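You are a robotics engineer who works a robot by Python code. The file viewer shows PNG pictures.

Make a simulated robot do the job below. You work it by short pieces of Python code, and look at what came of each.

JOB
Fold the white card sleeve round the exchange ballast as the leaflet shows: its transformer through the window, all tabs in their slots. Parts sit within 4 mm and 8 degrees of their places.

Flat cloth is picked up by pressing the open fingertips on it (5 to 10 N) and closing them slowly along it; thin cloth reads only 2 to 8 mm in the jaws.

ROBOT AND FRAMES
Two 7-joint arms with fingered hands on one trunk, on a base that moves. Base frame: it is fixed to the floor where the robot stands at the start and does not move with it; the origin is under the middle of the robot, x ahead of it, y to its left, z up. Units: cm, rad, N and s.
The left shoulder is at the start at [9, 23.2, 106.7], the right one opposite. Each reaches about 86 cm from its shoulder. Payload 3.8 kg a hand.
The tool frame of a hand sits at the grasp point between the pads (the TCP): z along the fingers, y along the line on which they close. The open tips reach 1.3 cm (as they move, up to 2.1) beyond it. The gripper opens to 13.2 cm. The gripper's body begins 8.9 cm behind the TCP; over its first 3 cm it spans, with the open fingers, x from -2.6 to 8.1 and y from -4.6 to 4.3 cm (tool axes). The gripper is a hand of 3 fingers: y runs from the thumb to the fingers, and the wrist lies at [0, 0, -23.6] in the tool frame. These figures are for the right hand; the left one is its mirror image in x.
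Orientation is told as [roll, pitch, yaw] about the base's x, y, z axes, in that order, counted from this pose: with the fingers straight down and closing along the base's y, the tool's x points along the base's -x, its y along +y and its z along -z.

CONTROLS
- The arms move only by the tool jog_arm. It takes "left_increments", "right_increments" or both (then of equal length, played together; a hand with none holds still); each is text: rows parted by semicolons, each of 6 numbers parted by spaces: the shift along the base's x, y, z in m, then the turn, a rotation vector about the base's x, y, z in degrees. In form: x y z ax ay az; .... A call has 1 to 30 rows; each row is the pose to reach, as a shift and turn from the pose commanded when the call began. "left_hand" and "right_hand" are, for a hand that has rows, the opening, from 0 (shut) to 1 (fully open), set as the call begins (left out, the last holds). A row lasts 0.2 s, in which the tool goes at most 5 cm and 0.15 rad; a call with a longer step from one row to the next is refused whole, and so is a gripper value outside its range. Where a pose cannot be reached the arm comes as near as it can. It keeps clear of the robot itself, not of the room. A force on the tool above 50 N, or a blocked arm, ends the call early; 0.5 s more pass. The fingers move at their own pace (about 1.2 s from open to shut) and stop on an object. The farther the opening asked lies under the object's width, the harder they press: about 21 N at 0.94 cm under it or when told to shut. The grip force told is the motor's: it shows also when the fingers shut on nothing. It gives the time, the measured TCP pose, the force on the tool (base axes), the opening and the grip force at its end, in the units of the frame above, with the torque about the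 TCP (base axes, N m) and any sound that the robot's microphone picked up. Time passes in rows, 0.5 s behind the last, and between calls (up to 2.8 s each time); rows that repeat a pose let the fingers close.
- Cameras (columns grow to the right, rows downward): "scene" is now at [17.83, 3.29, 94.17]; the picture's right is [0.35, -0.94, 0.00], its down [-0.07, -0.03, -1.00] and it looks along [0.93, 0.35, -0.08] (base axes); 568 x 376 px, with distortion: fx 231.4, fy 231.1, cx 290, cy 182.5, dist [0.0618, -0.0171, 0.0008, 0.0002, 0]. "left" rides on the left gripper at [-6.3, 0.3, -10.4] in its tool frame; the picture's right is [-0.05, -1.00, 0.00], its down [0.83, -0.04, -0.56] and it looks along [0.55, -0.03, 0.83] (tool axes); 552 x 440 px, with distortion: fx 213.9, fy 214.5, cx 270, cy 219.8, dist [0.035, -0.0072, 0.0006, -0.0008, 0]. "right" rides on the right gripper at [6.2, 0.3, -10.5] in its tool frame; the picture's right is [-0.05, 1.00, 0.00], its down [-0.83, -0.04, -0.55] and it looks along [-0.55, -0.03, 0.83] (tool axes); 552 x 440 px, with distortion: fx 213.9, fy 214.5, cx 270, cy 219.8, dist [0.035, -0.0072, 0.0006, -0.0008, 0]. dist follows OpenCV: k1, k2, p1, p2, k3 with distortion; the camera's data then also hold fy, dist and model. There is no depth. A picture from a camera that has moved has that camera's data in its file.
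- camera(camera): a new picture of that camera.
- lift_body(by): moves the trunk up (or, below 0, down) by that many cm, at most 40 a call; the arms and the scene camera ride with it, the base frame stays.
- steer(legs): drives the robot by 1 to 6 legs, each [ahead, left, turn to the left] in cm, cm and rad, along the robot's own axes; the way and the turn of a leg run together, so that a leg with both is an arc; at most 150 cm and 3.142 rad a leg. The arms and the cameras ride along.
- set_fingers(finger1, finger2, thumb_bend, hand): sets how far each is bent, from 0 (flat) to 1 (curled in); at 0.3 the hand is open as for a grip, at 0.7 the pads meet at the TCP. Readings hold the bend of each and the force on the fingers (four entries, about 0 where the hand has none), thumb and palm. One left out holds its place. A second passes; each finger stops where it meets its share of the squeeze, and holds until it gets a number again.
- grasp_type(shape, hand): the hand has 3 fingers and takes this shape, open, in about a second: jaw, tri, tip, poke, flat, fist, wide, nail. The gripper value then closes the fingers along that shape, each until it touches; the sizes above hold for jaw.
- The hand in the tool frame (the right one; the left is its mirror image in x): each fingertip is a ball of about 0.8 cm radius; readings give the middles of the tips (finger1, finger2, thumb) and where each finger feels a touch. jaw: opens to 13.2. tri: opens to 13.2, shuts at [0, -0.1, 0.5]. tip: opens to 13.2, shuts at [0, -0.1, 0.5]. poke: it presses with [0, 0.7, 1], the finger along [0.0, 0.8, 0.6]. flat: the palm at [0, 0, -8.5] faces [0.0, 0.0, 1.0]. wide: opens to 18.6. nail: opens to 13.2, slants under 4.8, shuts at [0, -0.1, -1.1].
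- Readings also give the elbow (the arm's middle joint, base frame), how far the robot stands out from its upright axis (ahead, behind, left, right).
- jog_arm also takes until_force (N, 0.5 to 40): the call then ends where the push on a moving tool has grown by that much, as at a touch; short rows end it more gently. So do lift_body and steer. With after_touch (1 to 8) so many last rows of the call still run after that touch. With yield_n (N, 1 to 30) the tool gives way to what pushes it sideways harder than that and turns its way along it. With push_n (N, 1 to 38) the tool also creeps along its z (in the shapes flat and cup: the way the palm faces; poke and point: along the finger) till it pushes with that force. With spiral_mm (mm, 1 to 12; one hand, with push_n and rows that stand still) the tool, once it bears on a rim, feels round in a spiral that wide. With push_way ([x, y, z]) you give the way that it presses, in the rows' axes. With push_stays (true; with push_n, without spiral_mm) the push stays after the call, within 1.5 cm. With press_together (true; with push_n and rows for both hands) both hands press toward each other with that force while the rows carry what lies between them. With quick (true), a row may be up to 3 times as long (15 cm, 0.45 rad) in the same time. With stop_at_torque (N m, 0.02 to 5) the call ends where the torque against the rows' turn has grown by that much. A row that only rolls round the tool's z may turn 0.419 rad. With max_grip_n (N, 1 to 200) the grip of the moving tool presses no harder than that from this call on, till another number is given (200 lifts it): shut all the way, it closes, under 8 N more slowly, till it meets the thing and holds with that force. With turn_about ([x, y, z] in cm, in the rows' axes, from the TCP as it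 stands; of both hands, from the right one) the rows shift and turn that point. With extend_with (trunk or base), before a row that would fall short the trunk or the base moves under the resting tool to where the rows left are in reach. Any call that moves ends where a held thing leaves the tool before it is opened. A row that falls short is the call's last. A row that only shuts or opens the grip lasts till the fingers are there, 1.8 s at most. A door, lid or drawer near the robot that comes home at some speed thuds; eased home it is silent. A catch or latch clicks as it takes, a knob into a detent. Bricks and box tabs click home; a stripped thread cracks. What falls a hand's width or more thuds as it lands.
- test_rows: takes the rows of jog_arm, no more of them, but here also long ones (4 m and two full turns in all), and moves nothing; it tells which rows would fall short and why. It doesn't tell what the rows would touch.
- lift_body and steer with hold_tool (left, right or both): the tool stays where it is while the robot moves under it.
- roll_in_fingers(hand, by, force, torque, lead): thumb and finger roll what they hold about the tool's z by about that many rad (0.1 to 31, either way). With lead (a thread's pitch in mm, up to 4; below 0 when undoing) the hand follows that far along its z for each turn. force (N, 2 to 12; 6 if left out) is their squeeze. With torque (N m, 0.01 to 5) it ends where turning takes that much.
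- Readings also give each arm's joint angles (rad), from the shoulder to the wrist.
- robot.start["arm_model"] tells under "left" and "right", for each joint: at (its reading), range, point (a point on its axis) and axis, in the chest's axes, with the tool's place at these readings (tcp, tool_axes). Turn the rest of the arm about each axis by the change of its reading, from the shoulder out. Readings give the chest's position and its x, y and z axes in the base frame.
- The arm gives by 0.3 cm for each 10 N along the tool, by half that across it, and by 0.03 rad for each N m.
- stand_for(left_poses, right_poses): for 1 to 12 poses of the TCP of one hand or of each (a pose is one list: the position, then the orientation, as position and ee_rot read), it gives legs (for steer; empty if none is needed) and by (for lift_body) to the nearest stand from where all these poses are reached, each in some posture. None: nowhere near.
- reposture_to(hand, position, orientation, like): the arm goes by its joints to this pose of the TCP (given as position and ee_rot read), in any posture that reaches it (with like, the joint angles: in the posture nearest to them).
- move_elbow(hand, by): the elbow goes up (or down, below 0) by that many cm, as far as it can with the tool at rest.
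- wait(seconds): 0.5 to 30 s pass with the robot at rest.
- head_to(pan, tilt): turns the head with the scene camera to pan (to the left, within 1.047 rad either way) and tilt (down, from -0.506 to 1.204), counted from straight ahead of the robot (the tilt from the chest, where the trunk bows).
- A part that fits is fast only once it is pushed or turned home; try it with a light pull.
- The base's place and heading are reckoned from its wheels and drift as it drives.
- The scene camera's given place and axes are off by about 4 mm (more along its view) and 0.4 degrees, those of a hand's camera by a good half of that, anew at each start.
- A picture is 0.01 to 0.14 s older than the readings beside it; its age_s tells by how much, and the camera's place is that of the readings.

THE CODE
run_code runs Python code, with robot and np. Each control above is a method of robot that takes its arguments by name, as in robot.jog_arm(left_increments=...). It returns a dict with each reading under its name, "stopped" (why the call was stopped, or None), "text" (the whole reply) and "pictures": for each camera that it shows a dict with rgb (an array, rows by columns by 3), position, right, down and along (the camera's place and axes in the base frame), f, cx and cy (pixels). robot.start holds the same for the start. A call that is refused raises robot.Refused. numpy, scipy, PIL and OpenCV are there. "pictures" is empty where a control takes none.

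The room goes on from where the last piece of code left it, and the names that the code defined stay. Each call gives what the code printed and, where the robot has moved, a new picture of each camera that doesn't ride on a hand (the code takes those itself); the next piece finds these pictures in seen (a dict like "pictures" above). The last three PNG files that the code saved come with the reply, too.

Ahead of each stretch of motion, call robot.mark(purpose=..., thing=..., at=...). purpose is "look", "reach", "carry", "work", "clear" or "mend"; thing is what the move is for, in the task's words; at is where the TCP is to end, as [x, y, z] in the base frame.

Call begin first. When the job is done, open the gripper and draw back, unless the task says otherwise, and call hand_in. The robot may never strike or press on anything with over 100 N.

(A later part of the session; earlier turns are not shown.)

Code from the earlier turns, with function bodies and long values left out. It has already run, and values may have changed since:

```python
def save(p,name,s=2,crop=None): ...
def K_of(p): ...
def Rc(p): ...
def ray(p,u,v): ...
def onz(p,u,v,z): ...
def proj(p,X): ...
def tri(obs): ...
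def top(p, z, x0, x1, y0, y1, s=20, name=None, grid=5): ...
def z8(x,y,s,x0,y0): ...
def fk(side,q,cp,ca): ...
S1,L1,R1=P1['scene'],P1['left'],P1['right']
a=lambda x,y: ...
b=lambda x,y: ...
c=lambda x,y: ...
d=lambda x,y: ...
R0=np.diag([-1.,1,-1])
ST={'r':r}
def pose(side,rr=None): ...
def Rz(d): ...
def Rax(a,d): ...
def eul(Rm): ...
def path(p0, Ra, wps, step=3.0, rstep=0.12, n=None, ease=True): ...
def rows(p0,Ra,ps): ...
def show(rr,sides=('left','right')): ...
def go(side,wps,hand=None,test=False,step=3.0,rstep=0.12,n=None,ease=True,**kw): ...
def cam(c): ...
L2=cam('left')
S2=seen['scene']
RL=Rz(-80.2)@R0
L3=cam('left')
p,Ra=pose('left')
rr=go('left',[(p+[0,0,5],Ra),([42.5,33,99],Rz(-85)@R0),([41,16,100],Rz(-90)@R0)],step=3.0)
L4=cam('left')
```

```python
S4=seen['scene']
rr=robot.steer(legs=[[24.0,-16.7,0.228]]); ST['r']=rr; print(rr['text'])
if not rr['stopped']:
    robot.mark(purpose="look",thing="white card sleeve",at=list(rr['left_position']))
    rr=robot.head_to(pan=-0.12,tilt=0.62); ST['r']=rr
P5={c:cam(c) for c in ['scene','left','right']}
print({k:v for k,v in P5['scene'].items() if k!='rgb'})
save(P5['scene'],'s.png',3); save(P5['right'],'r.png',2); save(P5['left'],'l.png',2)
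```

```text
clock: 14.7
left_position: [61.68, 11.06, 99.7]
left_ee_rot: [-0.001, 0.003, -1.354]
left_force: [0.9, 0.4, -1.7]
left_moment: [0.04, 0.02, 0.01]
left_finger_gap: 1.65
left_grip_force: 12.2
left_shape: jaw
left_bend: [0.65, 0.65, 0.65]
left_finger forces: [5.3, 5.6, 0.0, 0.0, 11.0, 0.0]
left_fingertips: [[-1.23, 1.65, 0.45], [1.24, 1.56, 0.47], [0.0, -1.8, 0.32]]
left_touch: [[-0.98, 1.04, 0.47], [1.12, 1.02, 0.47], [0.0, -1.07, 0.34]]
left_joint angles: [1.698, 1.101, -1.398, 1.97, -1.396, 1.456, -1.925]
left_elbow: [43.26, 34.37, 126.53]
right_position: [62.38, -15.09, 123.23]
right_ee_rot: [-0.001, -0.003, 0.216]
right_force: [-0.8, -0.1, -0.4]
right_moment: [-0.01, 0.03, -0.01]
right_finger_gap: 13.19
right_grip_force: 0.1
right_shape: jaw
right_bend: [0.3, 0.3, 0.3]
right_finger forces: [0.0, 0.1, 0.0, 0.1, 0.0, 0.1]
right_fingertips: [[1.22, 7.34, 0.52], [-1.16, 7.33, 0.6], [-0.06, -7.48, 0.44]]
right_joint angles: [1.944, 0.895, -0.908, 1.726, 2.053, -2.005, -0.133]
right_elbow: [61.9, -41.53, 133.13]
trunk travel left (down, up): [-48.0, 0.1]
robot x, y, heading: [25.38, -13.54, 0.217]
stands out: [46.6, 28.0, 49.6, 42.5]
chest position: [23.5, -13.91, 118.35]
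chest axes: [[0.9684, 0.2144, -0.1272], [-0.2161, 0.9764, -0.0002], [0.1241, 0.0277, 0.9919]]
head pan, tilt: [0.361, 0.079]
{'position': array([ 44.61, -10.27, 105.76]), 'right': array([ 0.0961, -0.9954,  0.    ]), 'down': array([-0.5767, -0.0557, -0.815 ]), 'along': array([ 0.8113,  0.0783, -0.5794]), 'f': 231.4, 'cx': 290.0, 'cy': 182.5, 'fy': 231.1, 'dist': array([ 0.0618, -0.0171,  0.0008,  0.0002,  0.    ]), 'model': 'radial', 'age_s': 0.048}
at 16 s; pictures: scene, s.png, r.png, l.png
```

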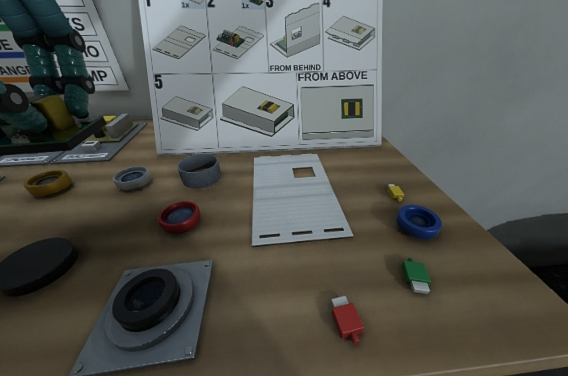

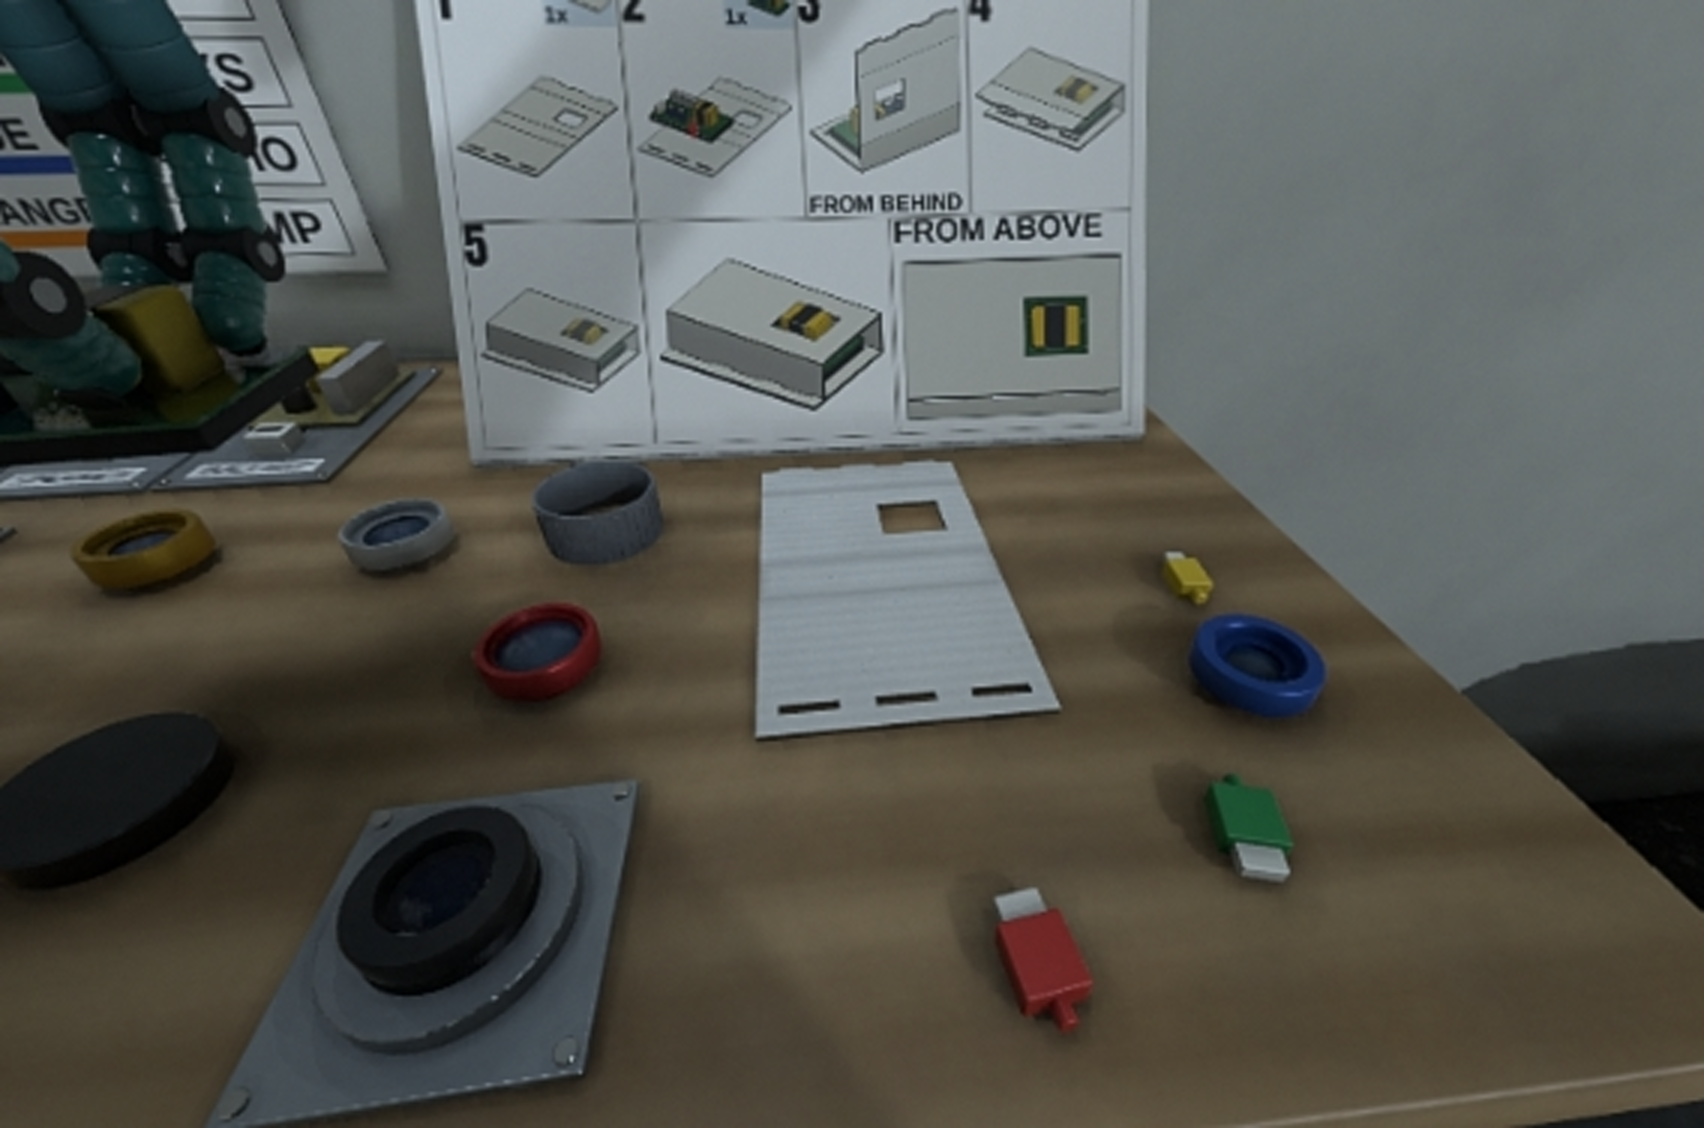

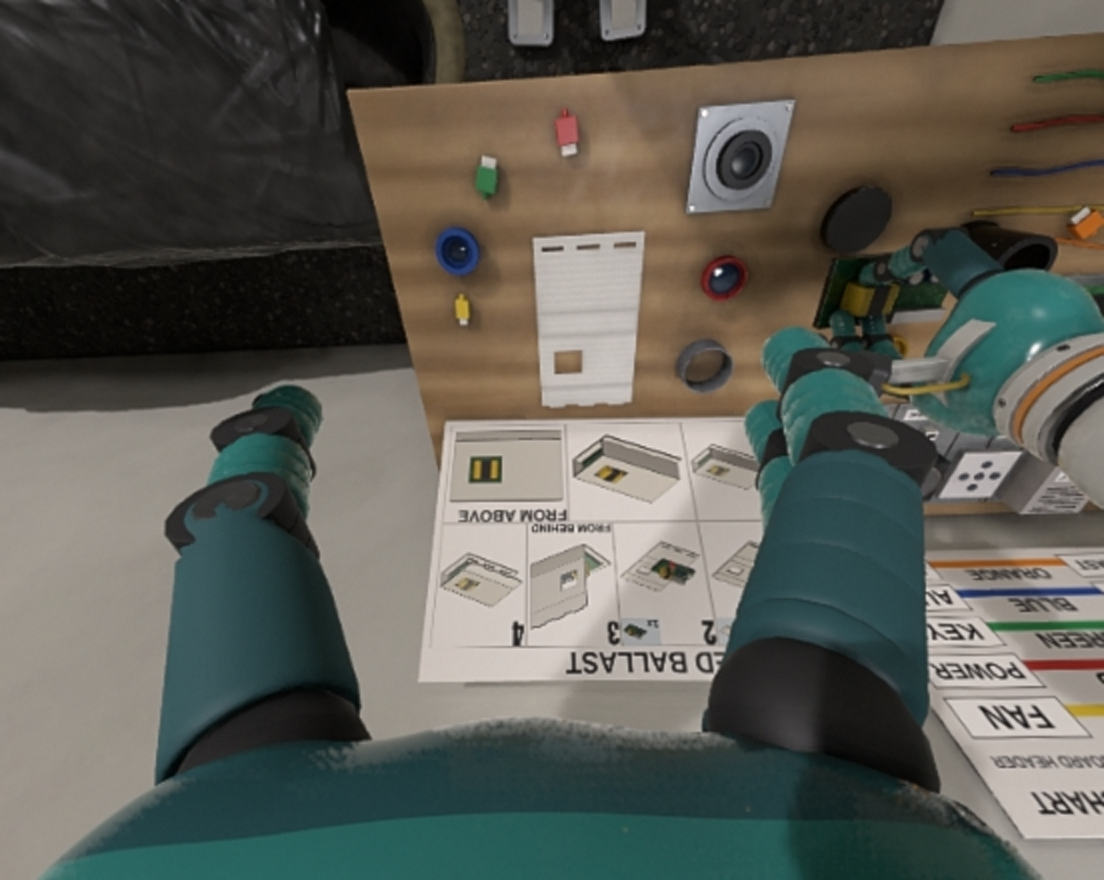

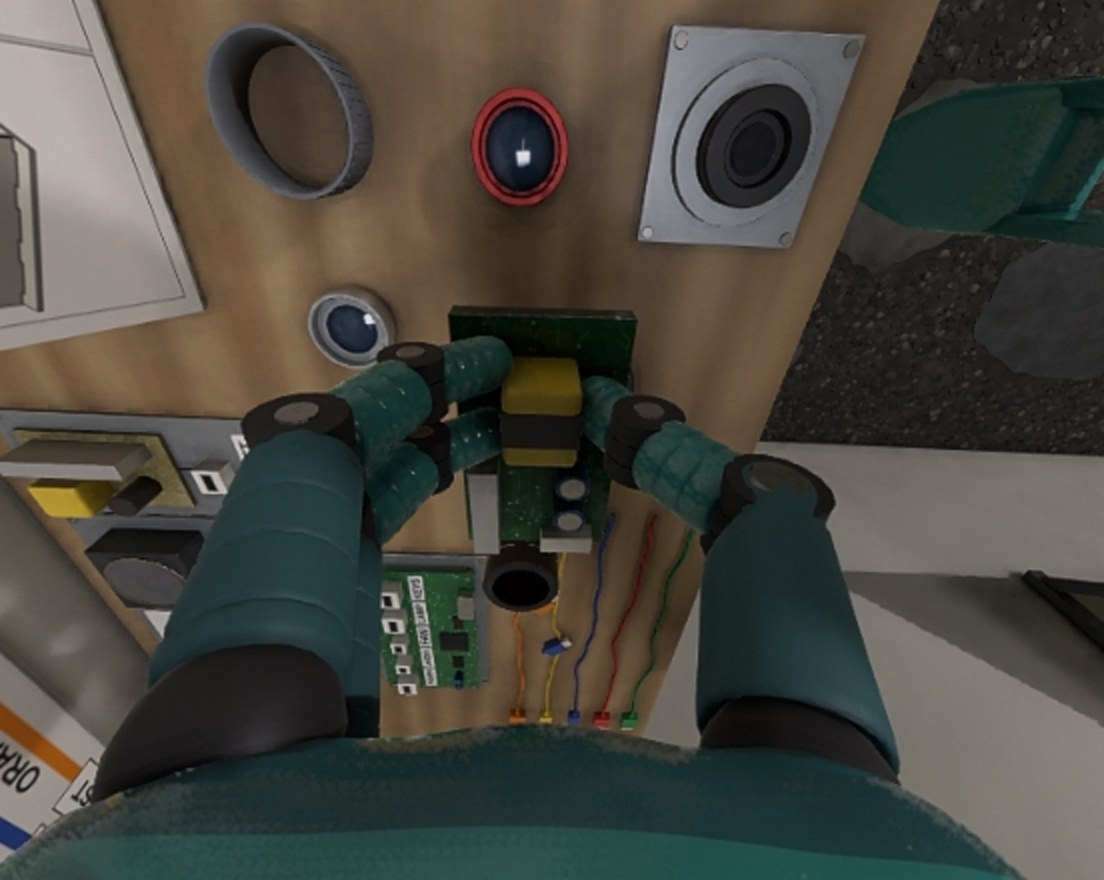

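```python
S5,L5,R5=P5['scene'],P5['left'],P5['right']
save(S5,'s.png',7,(145,0,390,150))
save(S5,'s2.png',11,(240,145,365,255))
top(R5,85.1,58,86,-20,4,45,'r.png',grid=2);
```

```text
at 16 s; pictures: s.png, s2.png, r.png
```

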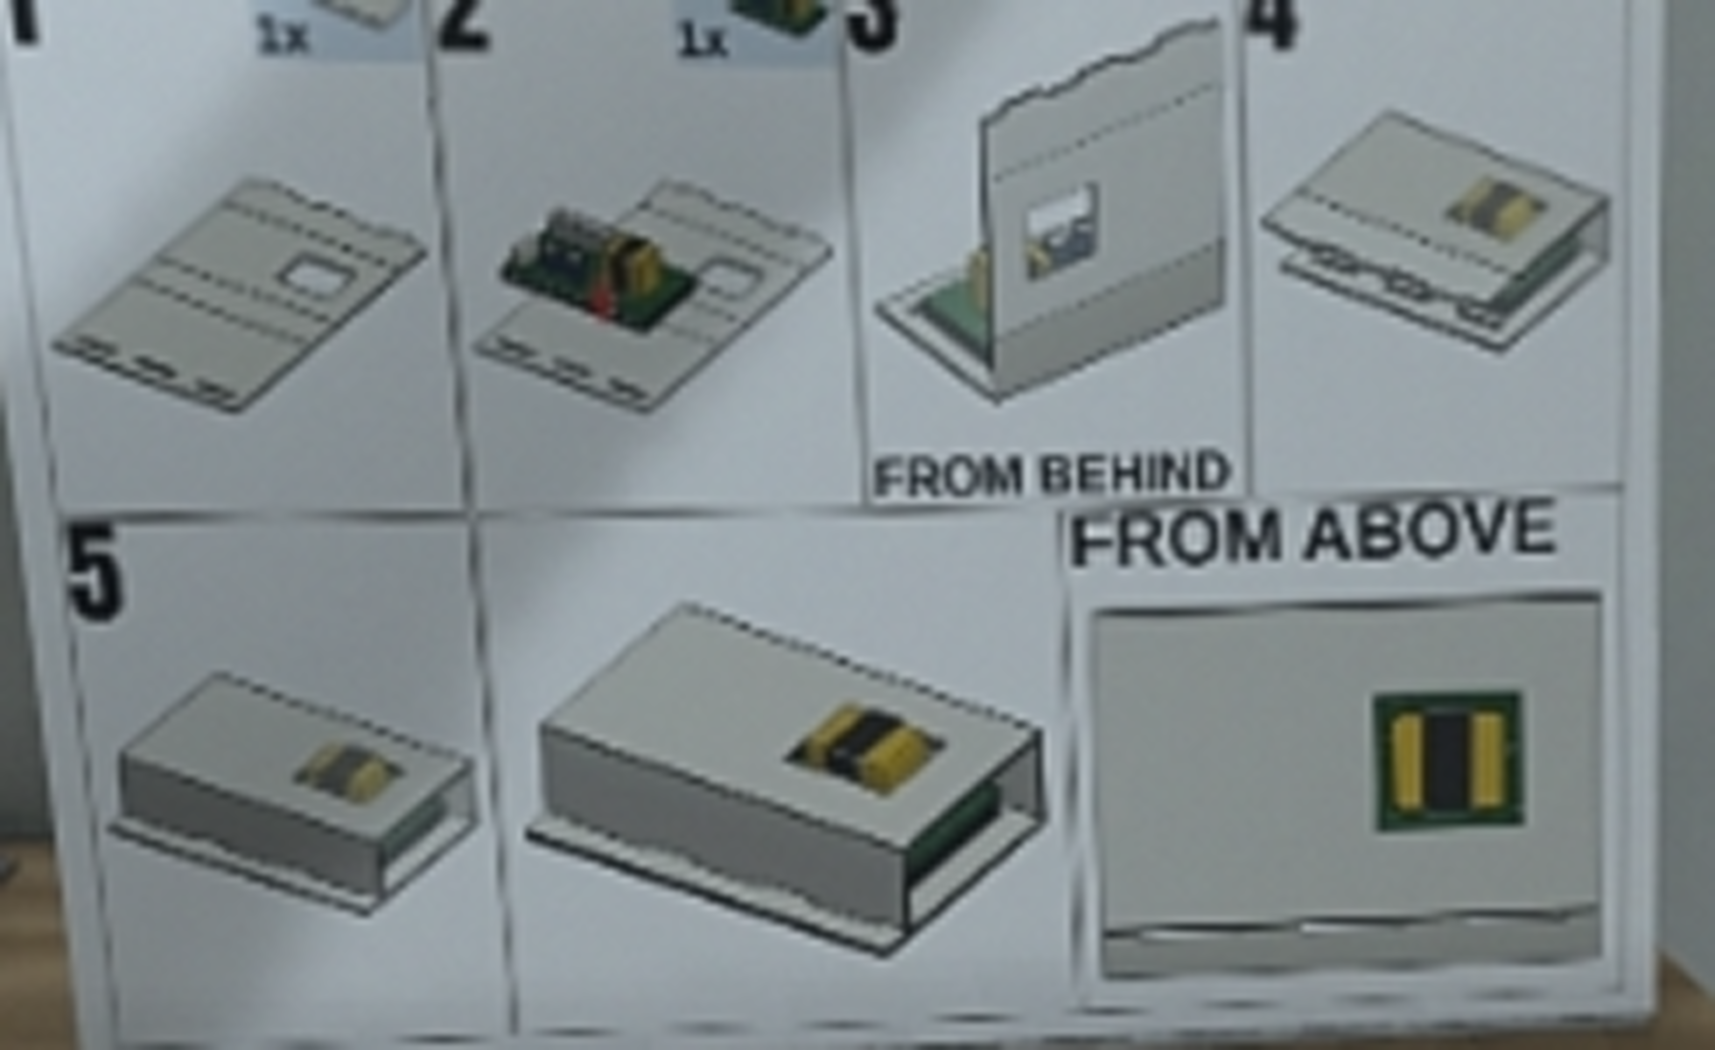

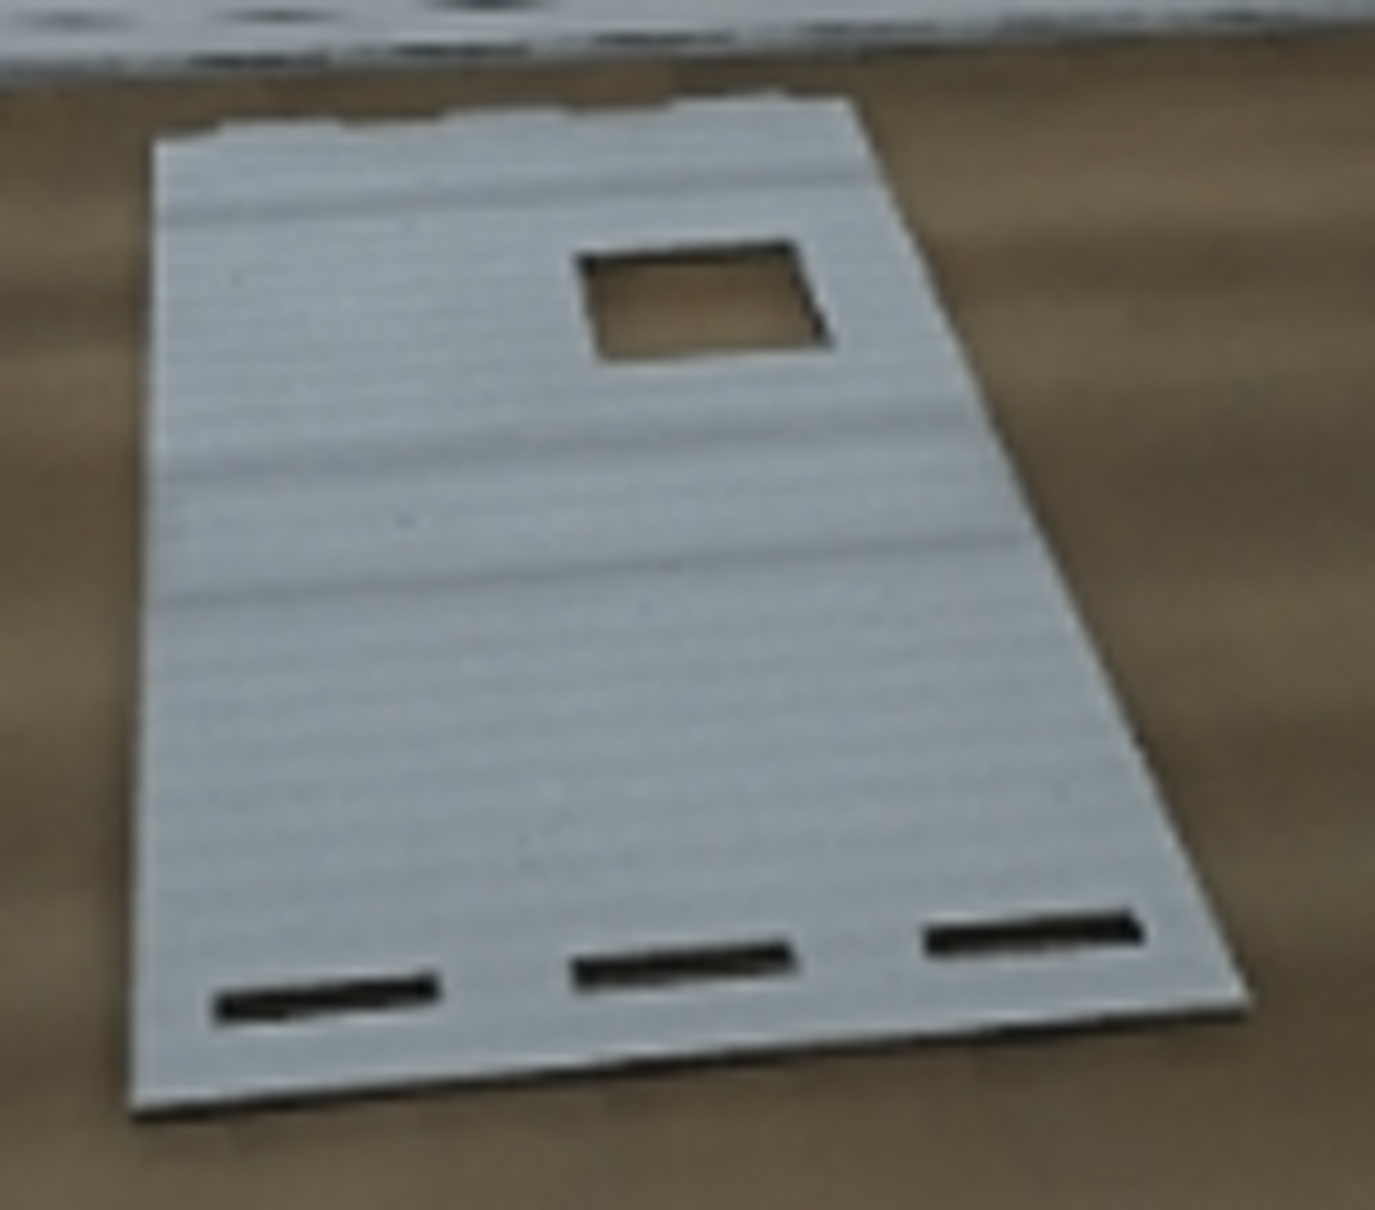

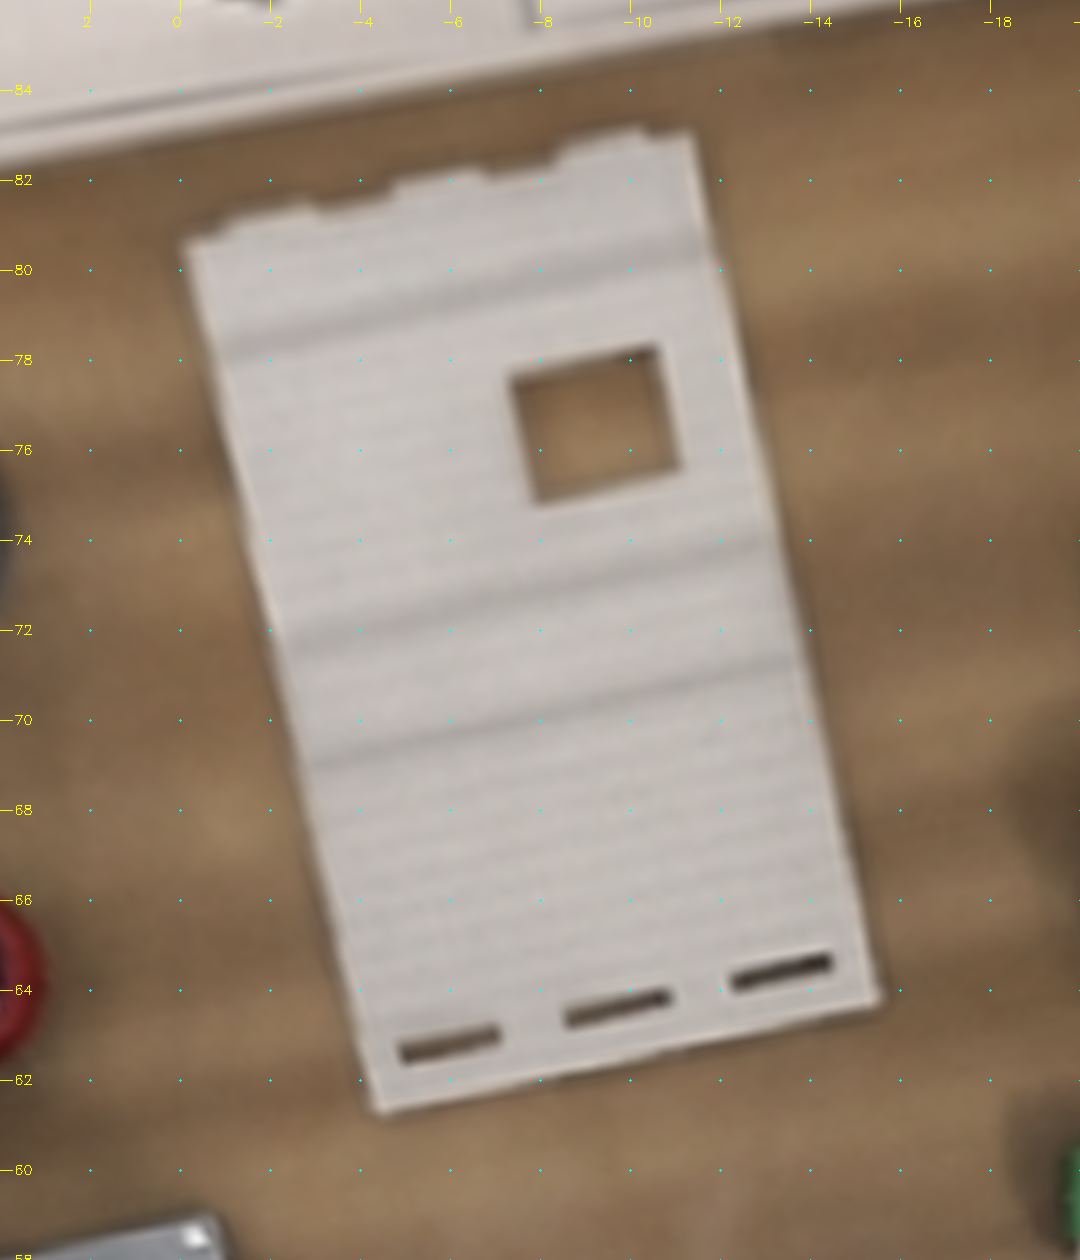

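```python
def fromtop(p,z,x1,y1,s):
    return lambda c,r_:(p,*proj(p,[x1-(r_+.5)/s,y1-(c+.5)/s,z])[0])
a=lambda x,y:(S5,*z8(x,y,11,240,145)); b=fromtop(R5,85.1,86,4,45)
pts={'NL':[a(130,1107),b(374,1115)],'NR':[a(1252,1000),b(883,1003)],'FL':[a(153,140),b(184,243)],'FR':[a(852,98),b(692,130)],
'wNL':[a(598,362),b(535,507)],'wNR':[a(835,346),b(683,470)],'wFL':[a(574,255),b(506,376)],'wFR':[a(795,240),b(658,343)],
's1':[a(326,1000),b(450,1045)],'s2':[a(684,966),b(618,1008)],'s3':[a(1032,934),b(782,972)],
'c1L':[a(143,605),b(302,770)],'c1R':[a(1028,538),b(808,658)],'c2L':[a(147,473),b(276,650)],'c2R':[a(982,415),b(782,540)],'c3L':[a(152,218),b(214,355)],'c3R':[a(885,176),b(718,246)]}
X={}
for k,v in pts.items():
    X[k],e=tri(v); print(k,X[k].round(2),e)
d=(X['FL']-X['NL'])+(X['FR']-X['NR']); th=np.degrees(np.arctan2(d[1],d[0])); print(th)
d2=(X['NL']-X['NR'])+(X['FL']-X['FR']); print(np.degrees(np.arctan2(-d2[0],d2[1])))
O=(X['NL']+X['NR'])/2
for k in X: print(k,(Rz(th).T@(X[k]-O)).round(2))
print(O)
```

```text
NL [61.22 -4.32 85.02] [0.02, 0.02]
NR [ 63.66 -15.71  85.17] [0.08, 0.08]
FL [80.51 -0.17 85.26] [0.02, 0.02]
FR [ 82.95 -11.5   85.34] [0.09, 0.09]
wNL [74.63 -7.97 85.34] [0.02, 0.02]
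wNR [ 75.45 -11.28  85.3 ] [0.08, 0.08]
wFL [77.53 -7.34 85.32] [0.04, 0.04]
wFR [ 78.25 -10.69  85.34] [0.03, 0.03]
s1 [62.77 -6.04 85.05] [0.04, 0.04]
s2 [63.59 -9.79 85.08] [0.04, 0.04]
s3 [ 64.36 -13.47  85.17] [0.08, 0.08]
c1L [68.86 -2.72 85.18] [0.02, 0.02]
c1R [ 71.37 -13.94  85.13] [0.03, 0.03]
c2L [71.49 -2.17 85.26] [0.02, 0.02]
c2R [ 73.93 -13.4   85.27] [0.0, 0.0]
c3L [78.02 -0.78 85.28] [0.04, 0.04]
c3R [ 80.4  -12.05  85.32] [0.07, 0.07]
12.233746203551304
12.131497603018852
NL [ 0.01  5.82 -0.07]
NR [-0.01 -5.82  0.07]
FL [19.75  5.79  0.16]
FR [19.73 -5.79  0.24]
wNL [12.34 -0.58  0.25]
wNR [12.45 -4.    0.2 ]
wFL [15.32 -0.58  0.22]
wFR [15.31 -4.01  0.24]
s1 [ 1.17  3.81 -0.04]
s2 [ 1.17 -0.02 -0.01]
s3 [ 1.14 -3.78  0.08]
c1L [7.82 5.77 0.08]
c1R [ 7.89 -5.72  0.03]
c2L [10.51  5.75  0.17]
c2R [10.51 -5.74  0.18]
c3L [17.18  5.73  0.18]
c3R [17.12 -5.79  0.22]
[ 62.441952   -10.01619568  85.0971806 ]
at 16 s; pictures: none, as the robot has not moved
```

```python
save(L5,'l.png',9,(210,140,335,290))
save(L3,'l2.png',9,(210,140,335,290))
save(L2,'l3.png',11,(215,120,315,245))
```

```text
at 16 s; pictures: l.png, l2.png, l3.png
```

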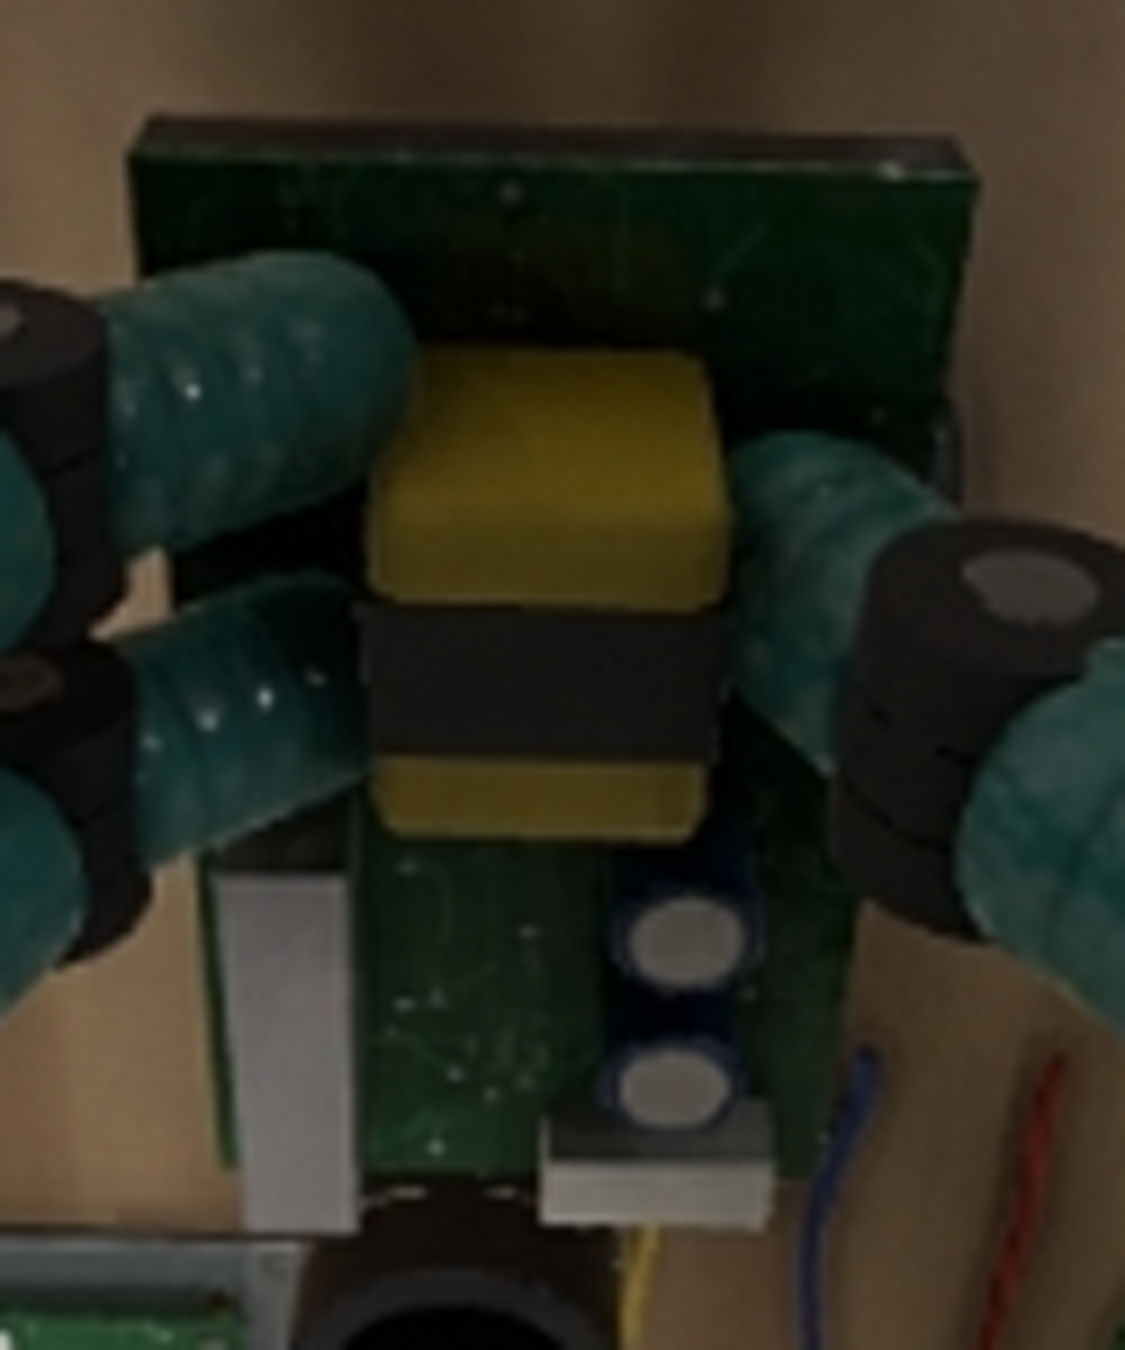

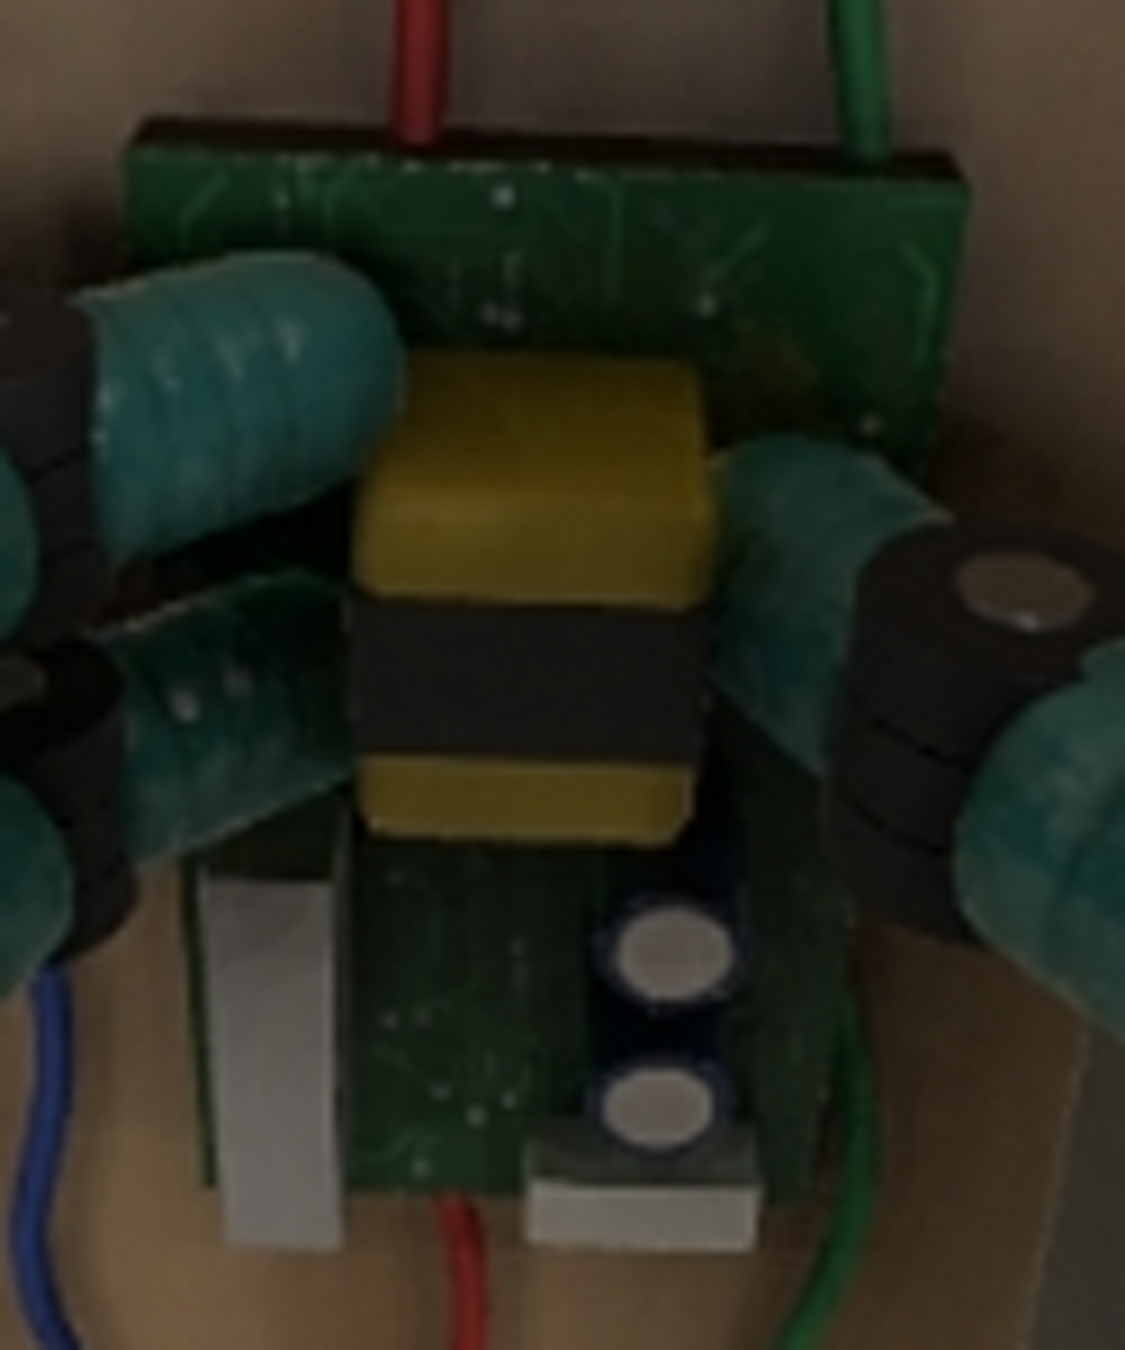

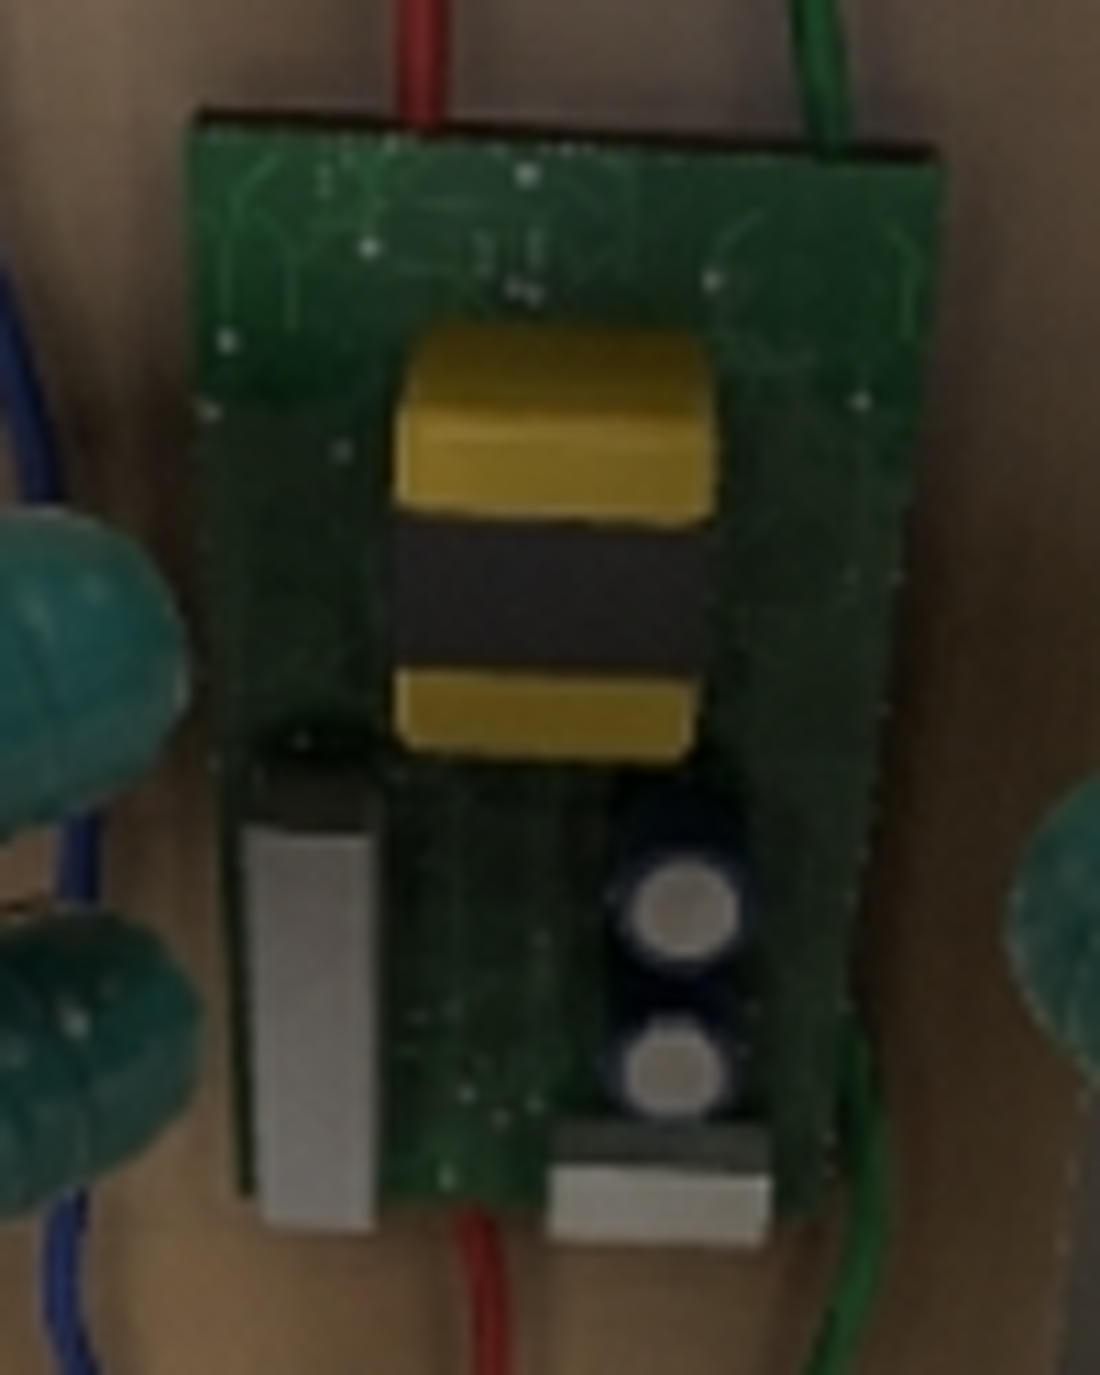

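```python
TH=12.2; O=np.array([62.44,-10.02,85.0]); RS=Rz(TH)
def W(u,v,z): return O+RS@np.array([u,v,z],float)
def Sv(p): return RS.T@(np.array(p,float)-O)
U=RS[:,0]; V=RS[:,1]; Z=np.array([0,0,1.])
# finger geometry in tool frame from left camera
camL={'position':np.array([-6.3,.3,-10.4]),'right':np.array([-.05,-1,0]),'down':np.array([.83,-.04,-.56]),'along':np.array([.55,-.03,.83])}
pL,RLm=pose('left')
def toolcam(p,side,rr=None):
    pp,Rm=pose(side,rr); q=dict(p); q['position']=Rm.T@(p['position']-pp)
    for k in ['right','down','along']: q[k]=Rm.T@p[k]
    return q
tcL=toolcam(L5,'left'); tcR=toolcam(R5,'right'); print(tcL['position'],tcR['position'])
def onx(p,u,v,x):
    o,d=ray(p,u,v); return (o+d*(x-o[0])/d[0]).round(2)
for nm,uv,x in [('f1 tip',(535,455),-1.2),('f1 DIP',(447,441),-2.15),('f1 PIP',(302,522),-2.3),('f2 DIP',(463,545),0.25),('th tip',(803,512),0),('th DIP',(866,517),-1.0),('th PIP',(1031,618),-1.2)]:
    print(nm,onx(tcL,*z8(*uv,2.5,0,0),x))
# leaflet plane
for uv,uv2 in [((475,465),None),((1145,437),None)]: print('leaflet bottom',Sv(onz(S5,*z8(*uv,3,0,0),85.0)))
Xt,e=tri([(S1,*z8(1085,40,7,315,155)),(R5,*z8(419,681,2,0,0))]); print('leaflet top right',Sv(Xt),e)
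for nm,uv,z in [('blue',(457,251),86.3),('yellow',(462,309),85.5),('green',(487,177),85.5),('redplug',(567,133),85.5),('redring',(724,277),86.3),('grey',(705,368),87.5),('plate',(742,160),86.5)]:
    print(nm,Sv(onz(R5,*z8(*uv,2,0,0),z)).round(1))
print('cam',Sv(S5['position']))
save(R5,'r.png',8,(345,150,470,290)); save(S5,'s.png',10,(0,60,125,165))
```

```text
[ -6.1158833    0.19188247 -10.52859215] [  6.26049845   0.42819302 -10.5692625 ]
f1 tip [-1.2   3.01  0.33]
f1 DIP [-2.15  4.12 -1.37]
f1 PIP [-2.3   4.8  -4.53]
f2 DIP [ 0.25  4.31 -1.13]
th tip [ 0.   -3.14  0.53]
th DIP [-1.   -3.82 -1.36]
th PIP [-1.2  -5.25 -4.49]
leaflet bottom [23.07038225 23.03352218  0.        ]
leaflet bottom [ 22.03628111 -19.27173758   0.        ]
leaflet top right [ 35.82335346 -18.49824474  26.37356375] [0.18, 0.18]
blue [  0.8 -13.5   1.3]
yellow [  6.9 -14.    0.5]
green [-5.4 -9.7  0.5]
redplug [-8.4 -2.   0.5]
redring [ 4.7 14.3  1.3]
grey [14.5 13.6  2.5]
plate [-5.5 13.9  1.5]
cam [-17.48015659   3.52356715  20.76      ]
at 16 s; pictures: r.png, s.png
```

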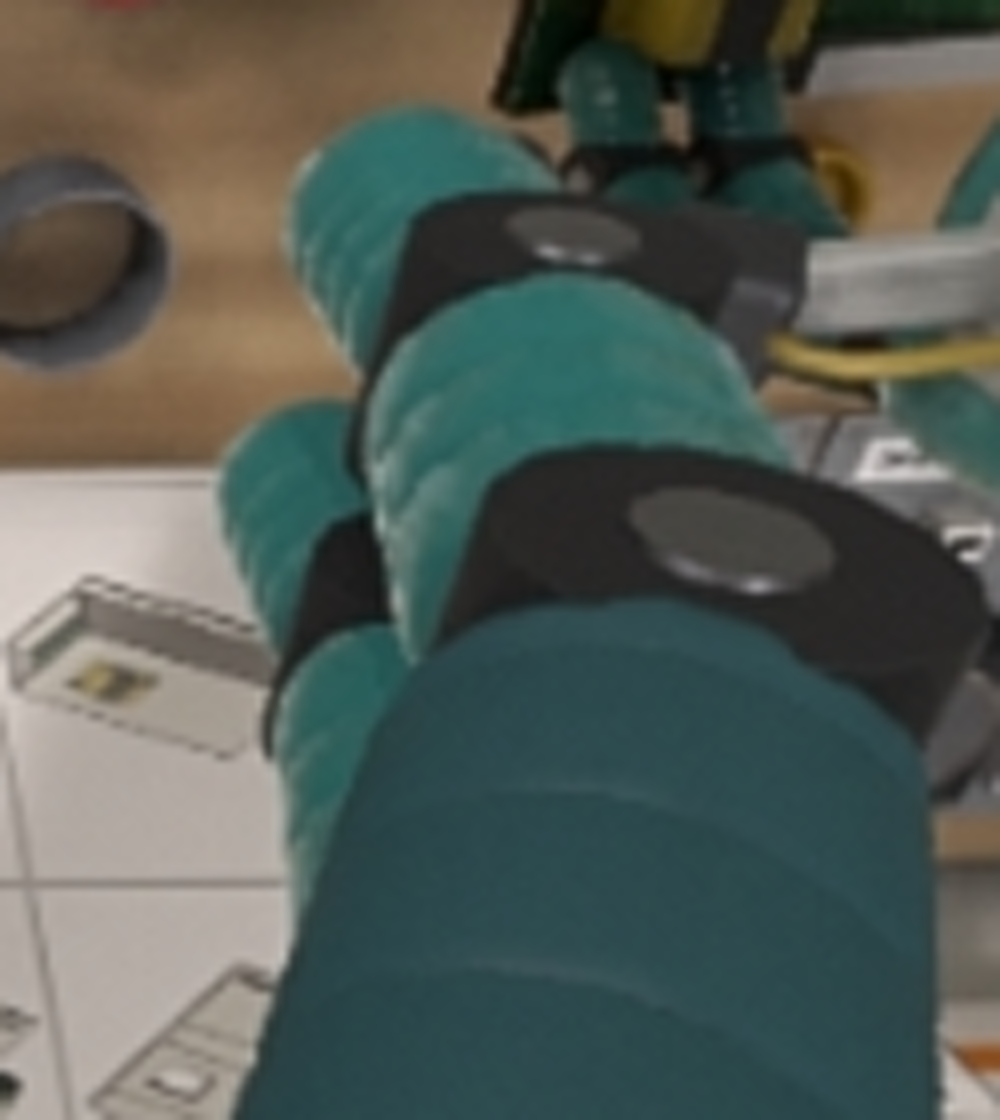

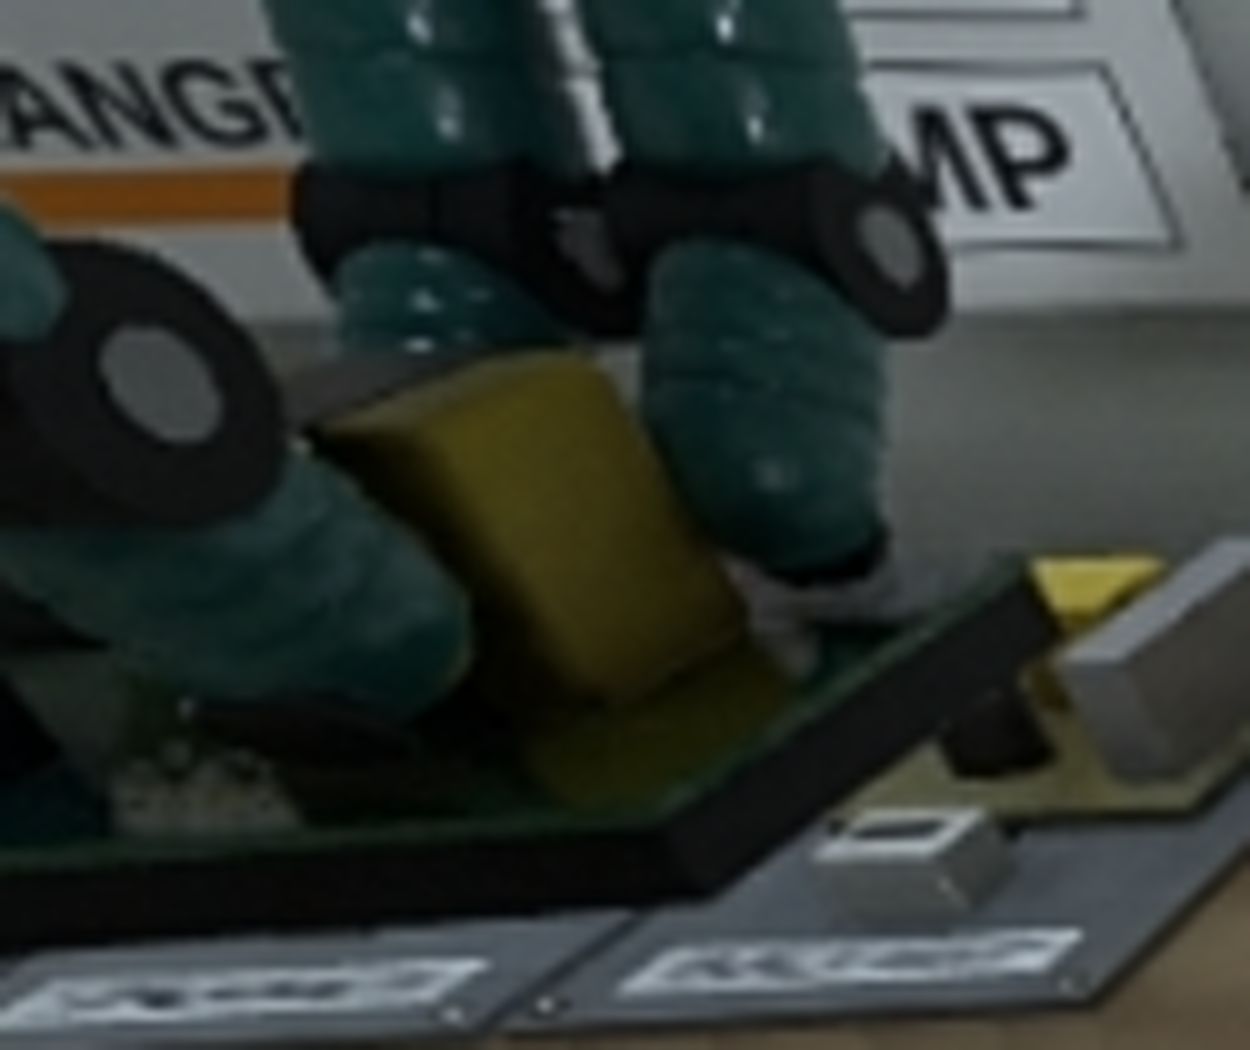

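```python
def go2(wl,wr,hl=None,hr=None,test=False,step=3.0,rstep=0.12,n=None,ease=True,**kw):
    pl,Rl=pose('left'); pr,Rr=pose('right')
    if n is None: n=max(len(path(pl,Rl,wl,step,rstep,None,ease)),len(path(pr,Rr,wr,step,rstep,None,ease)))
    a={'left_increments':rows(pl,Rl,path(pl,Rl,wl,step,rstep,n,ease)),'right_increments':rows(pr,Rr,path(pr,Rr,wr,step,rstep,n,ease))}
    if test: print(n,robot.test_rows(**a)['text']); return
    if hl is not None: a['left_hand']=hl
    if hr is not None: a['right_hand']=hr
    rr=robot.jog_arm(**a,**kw); ST['r']=rr; show(rr); return rr
RLp=Rz(TH-90-0.3)@R0
RRn=Rz(TH-180)@R0
tgt=W(4.51,-2.29-0.13,2.9)
wl=[(W(3.5,12,12.5),RLp),(W(4.5,0,7.5),RLp),(tgt+[0,0,1.6],RLp)]
wr=[(W(4,-18,32),Rz(TH-50)@R0),(W(9,-22,22),Rz(TH-115)@R0),(W(12,-21,13),RRn)]
go2(wl,wr,test=True,rstep=0.135)
print(Sv(pose('left')[0]),Sv(pose('right')[0]))
```

```text
26 right hand would fall short: row 26 (row 26: joint 7 at its end (1 is at the shoulder); short by 0.1 cm and 0.89 rad; another posture of the arm reaches the last pose; with extend_with the robot looks for a place from which the rows are in reach)
left fingertips at the last pose, as now bent (base frame): [[69.2, -12.3, 89.1], [68.7, -9.9, 89.1], [65.6, -11.8, 89.2]]
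right fingertips at the last pose, as now bent (base frame): [[81.3, -34.9, 97.6], [78.9, -35.4, 97.6], [76.9, -20.6, 97.7]]
[ 3.75864818 20.7441935  14.69      ] [-1.08753062 -4.98270781 38.21      ]
at 16 s; pictures: scene
```

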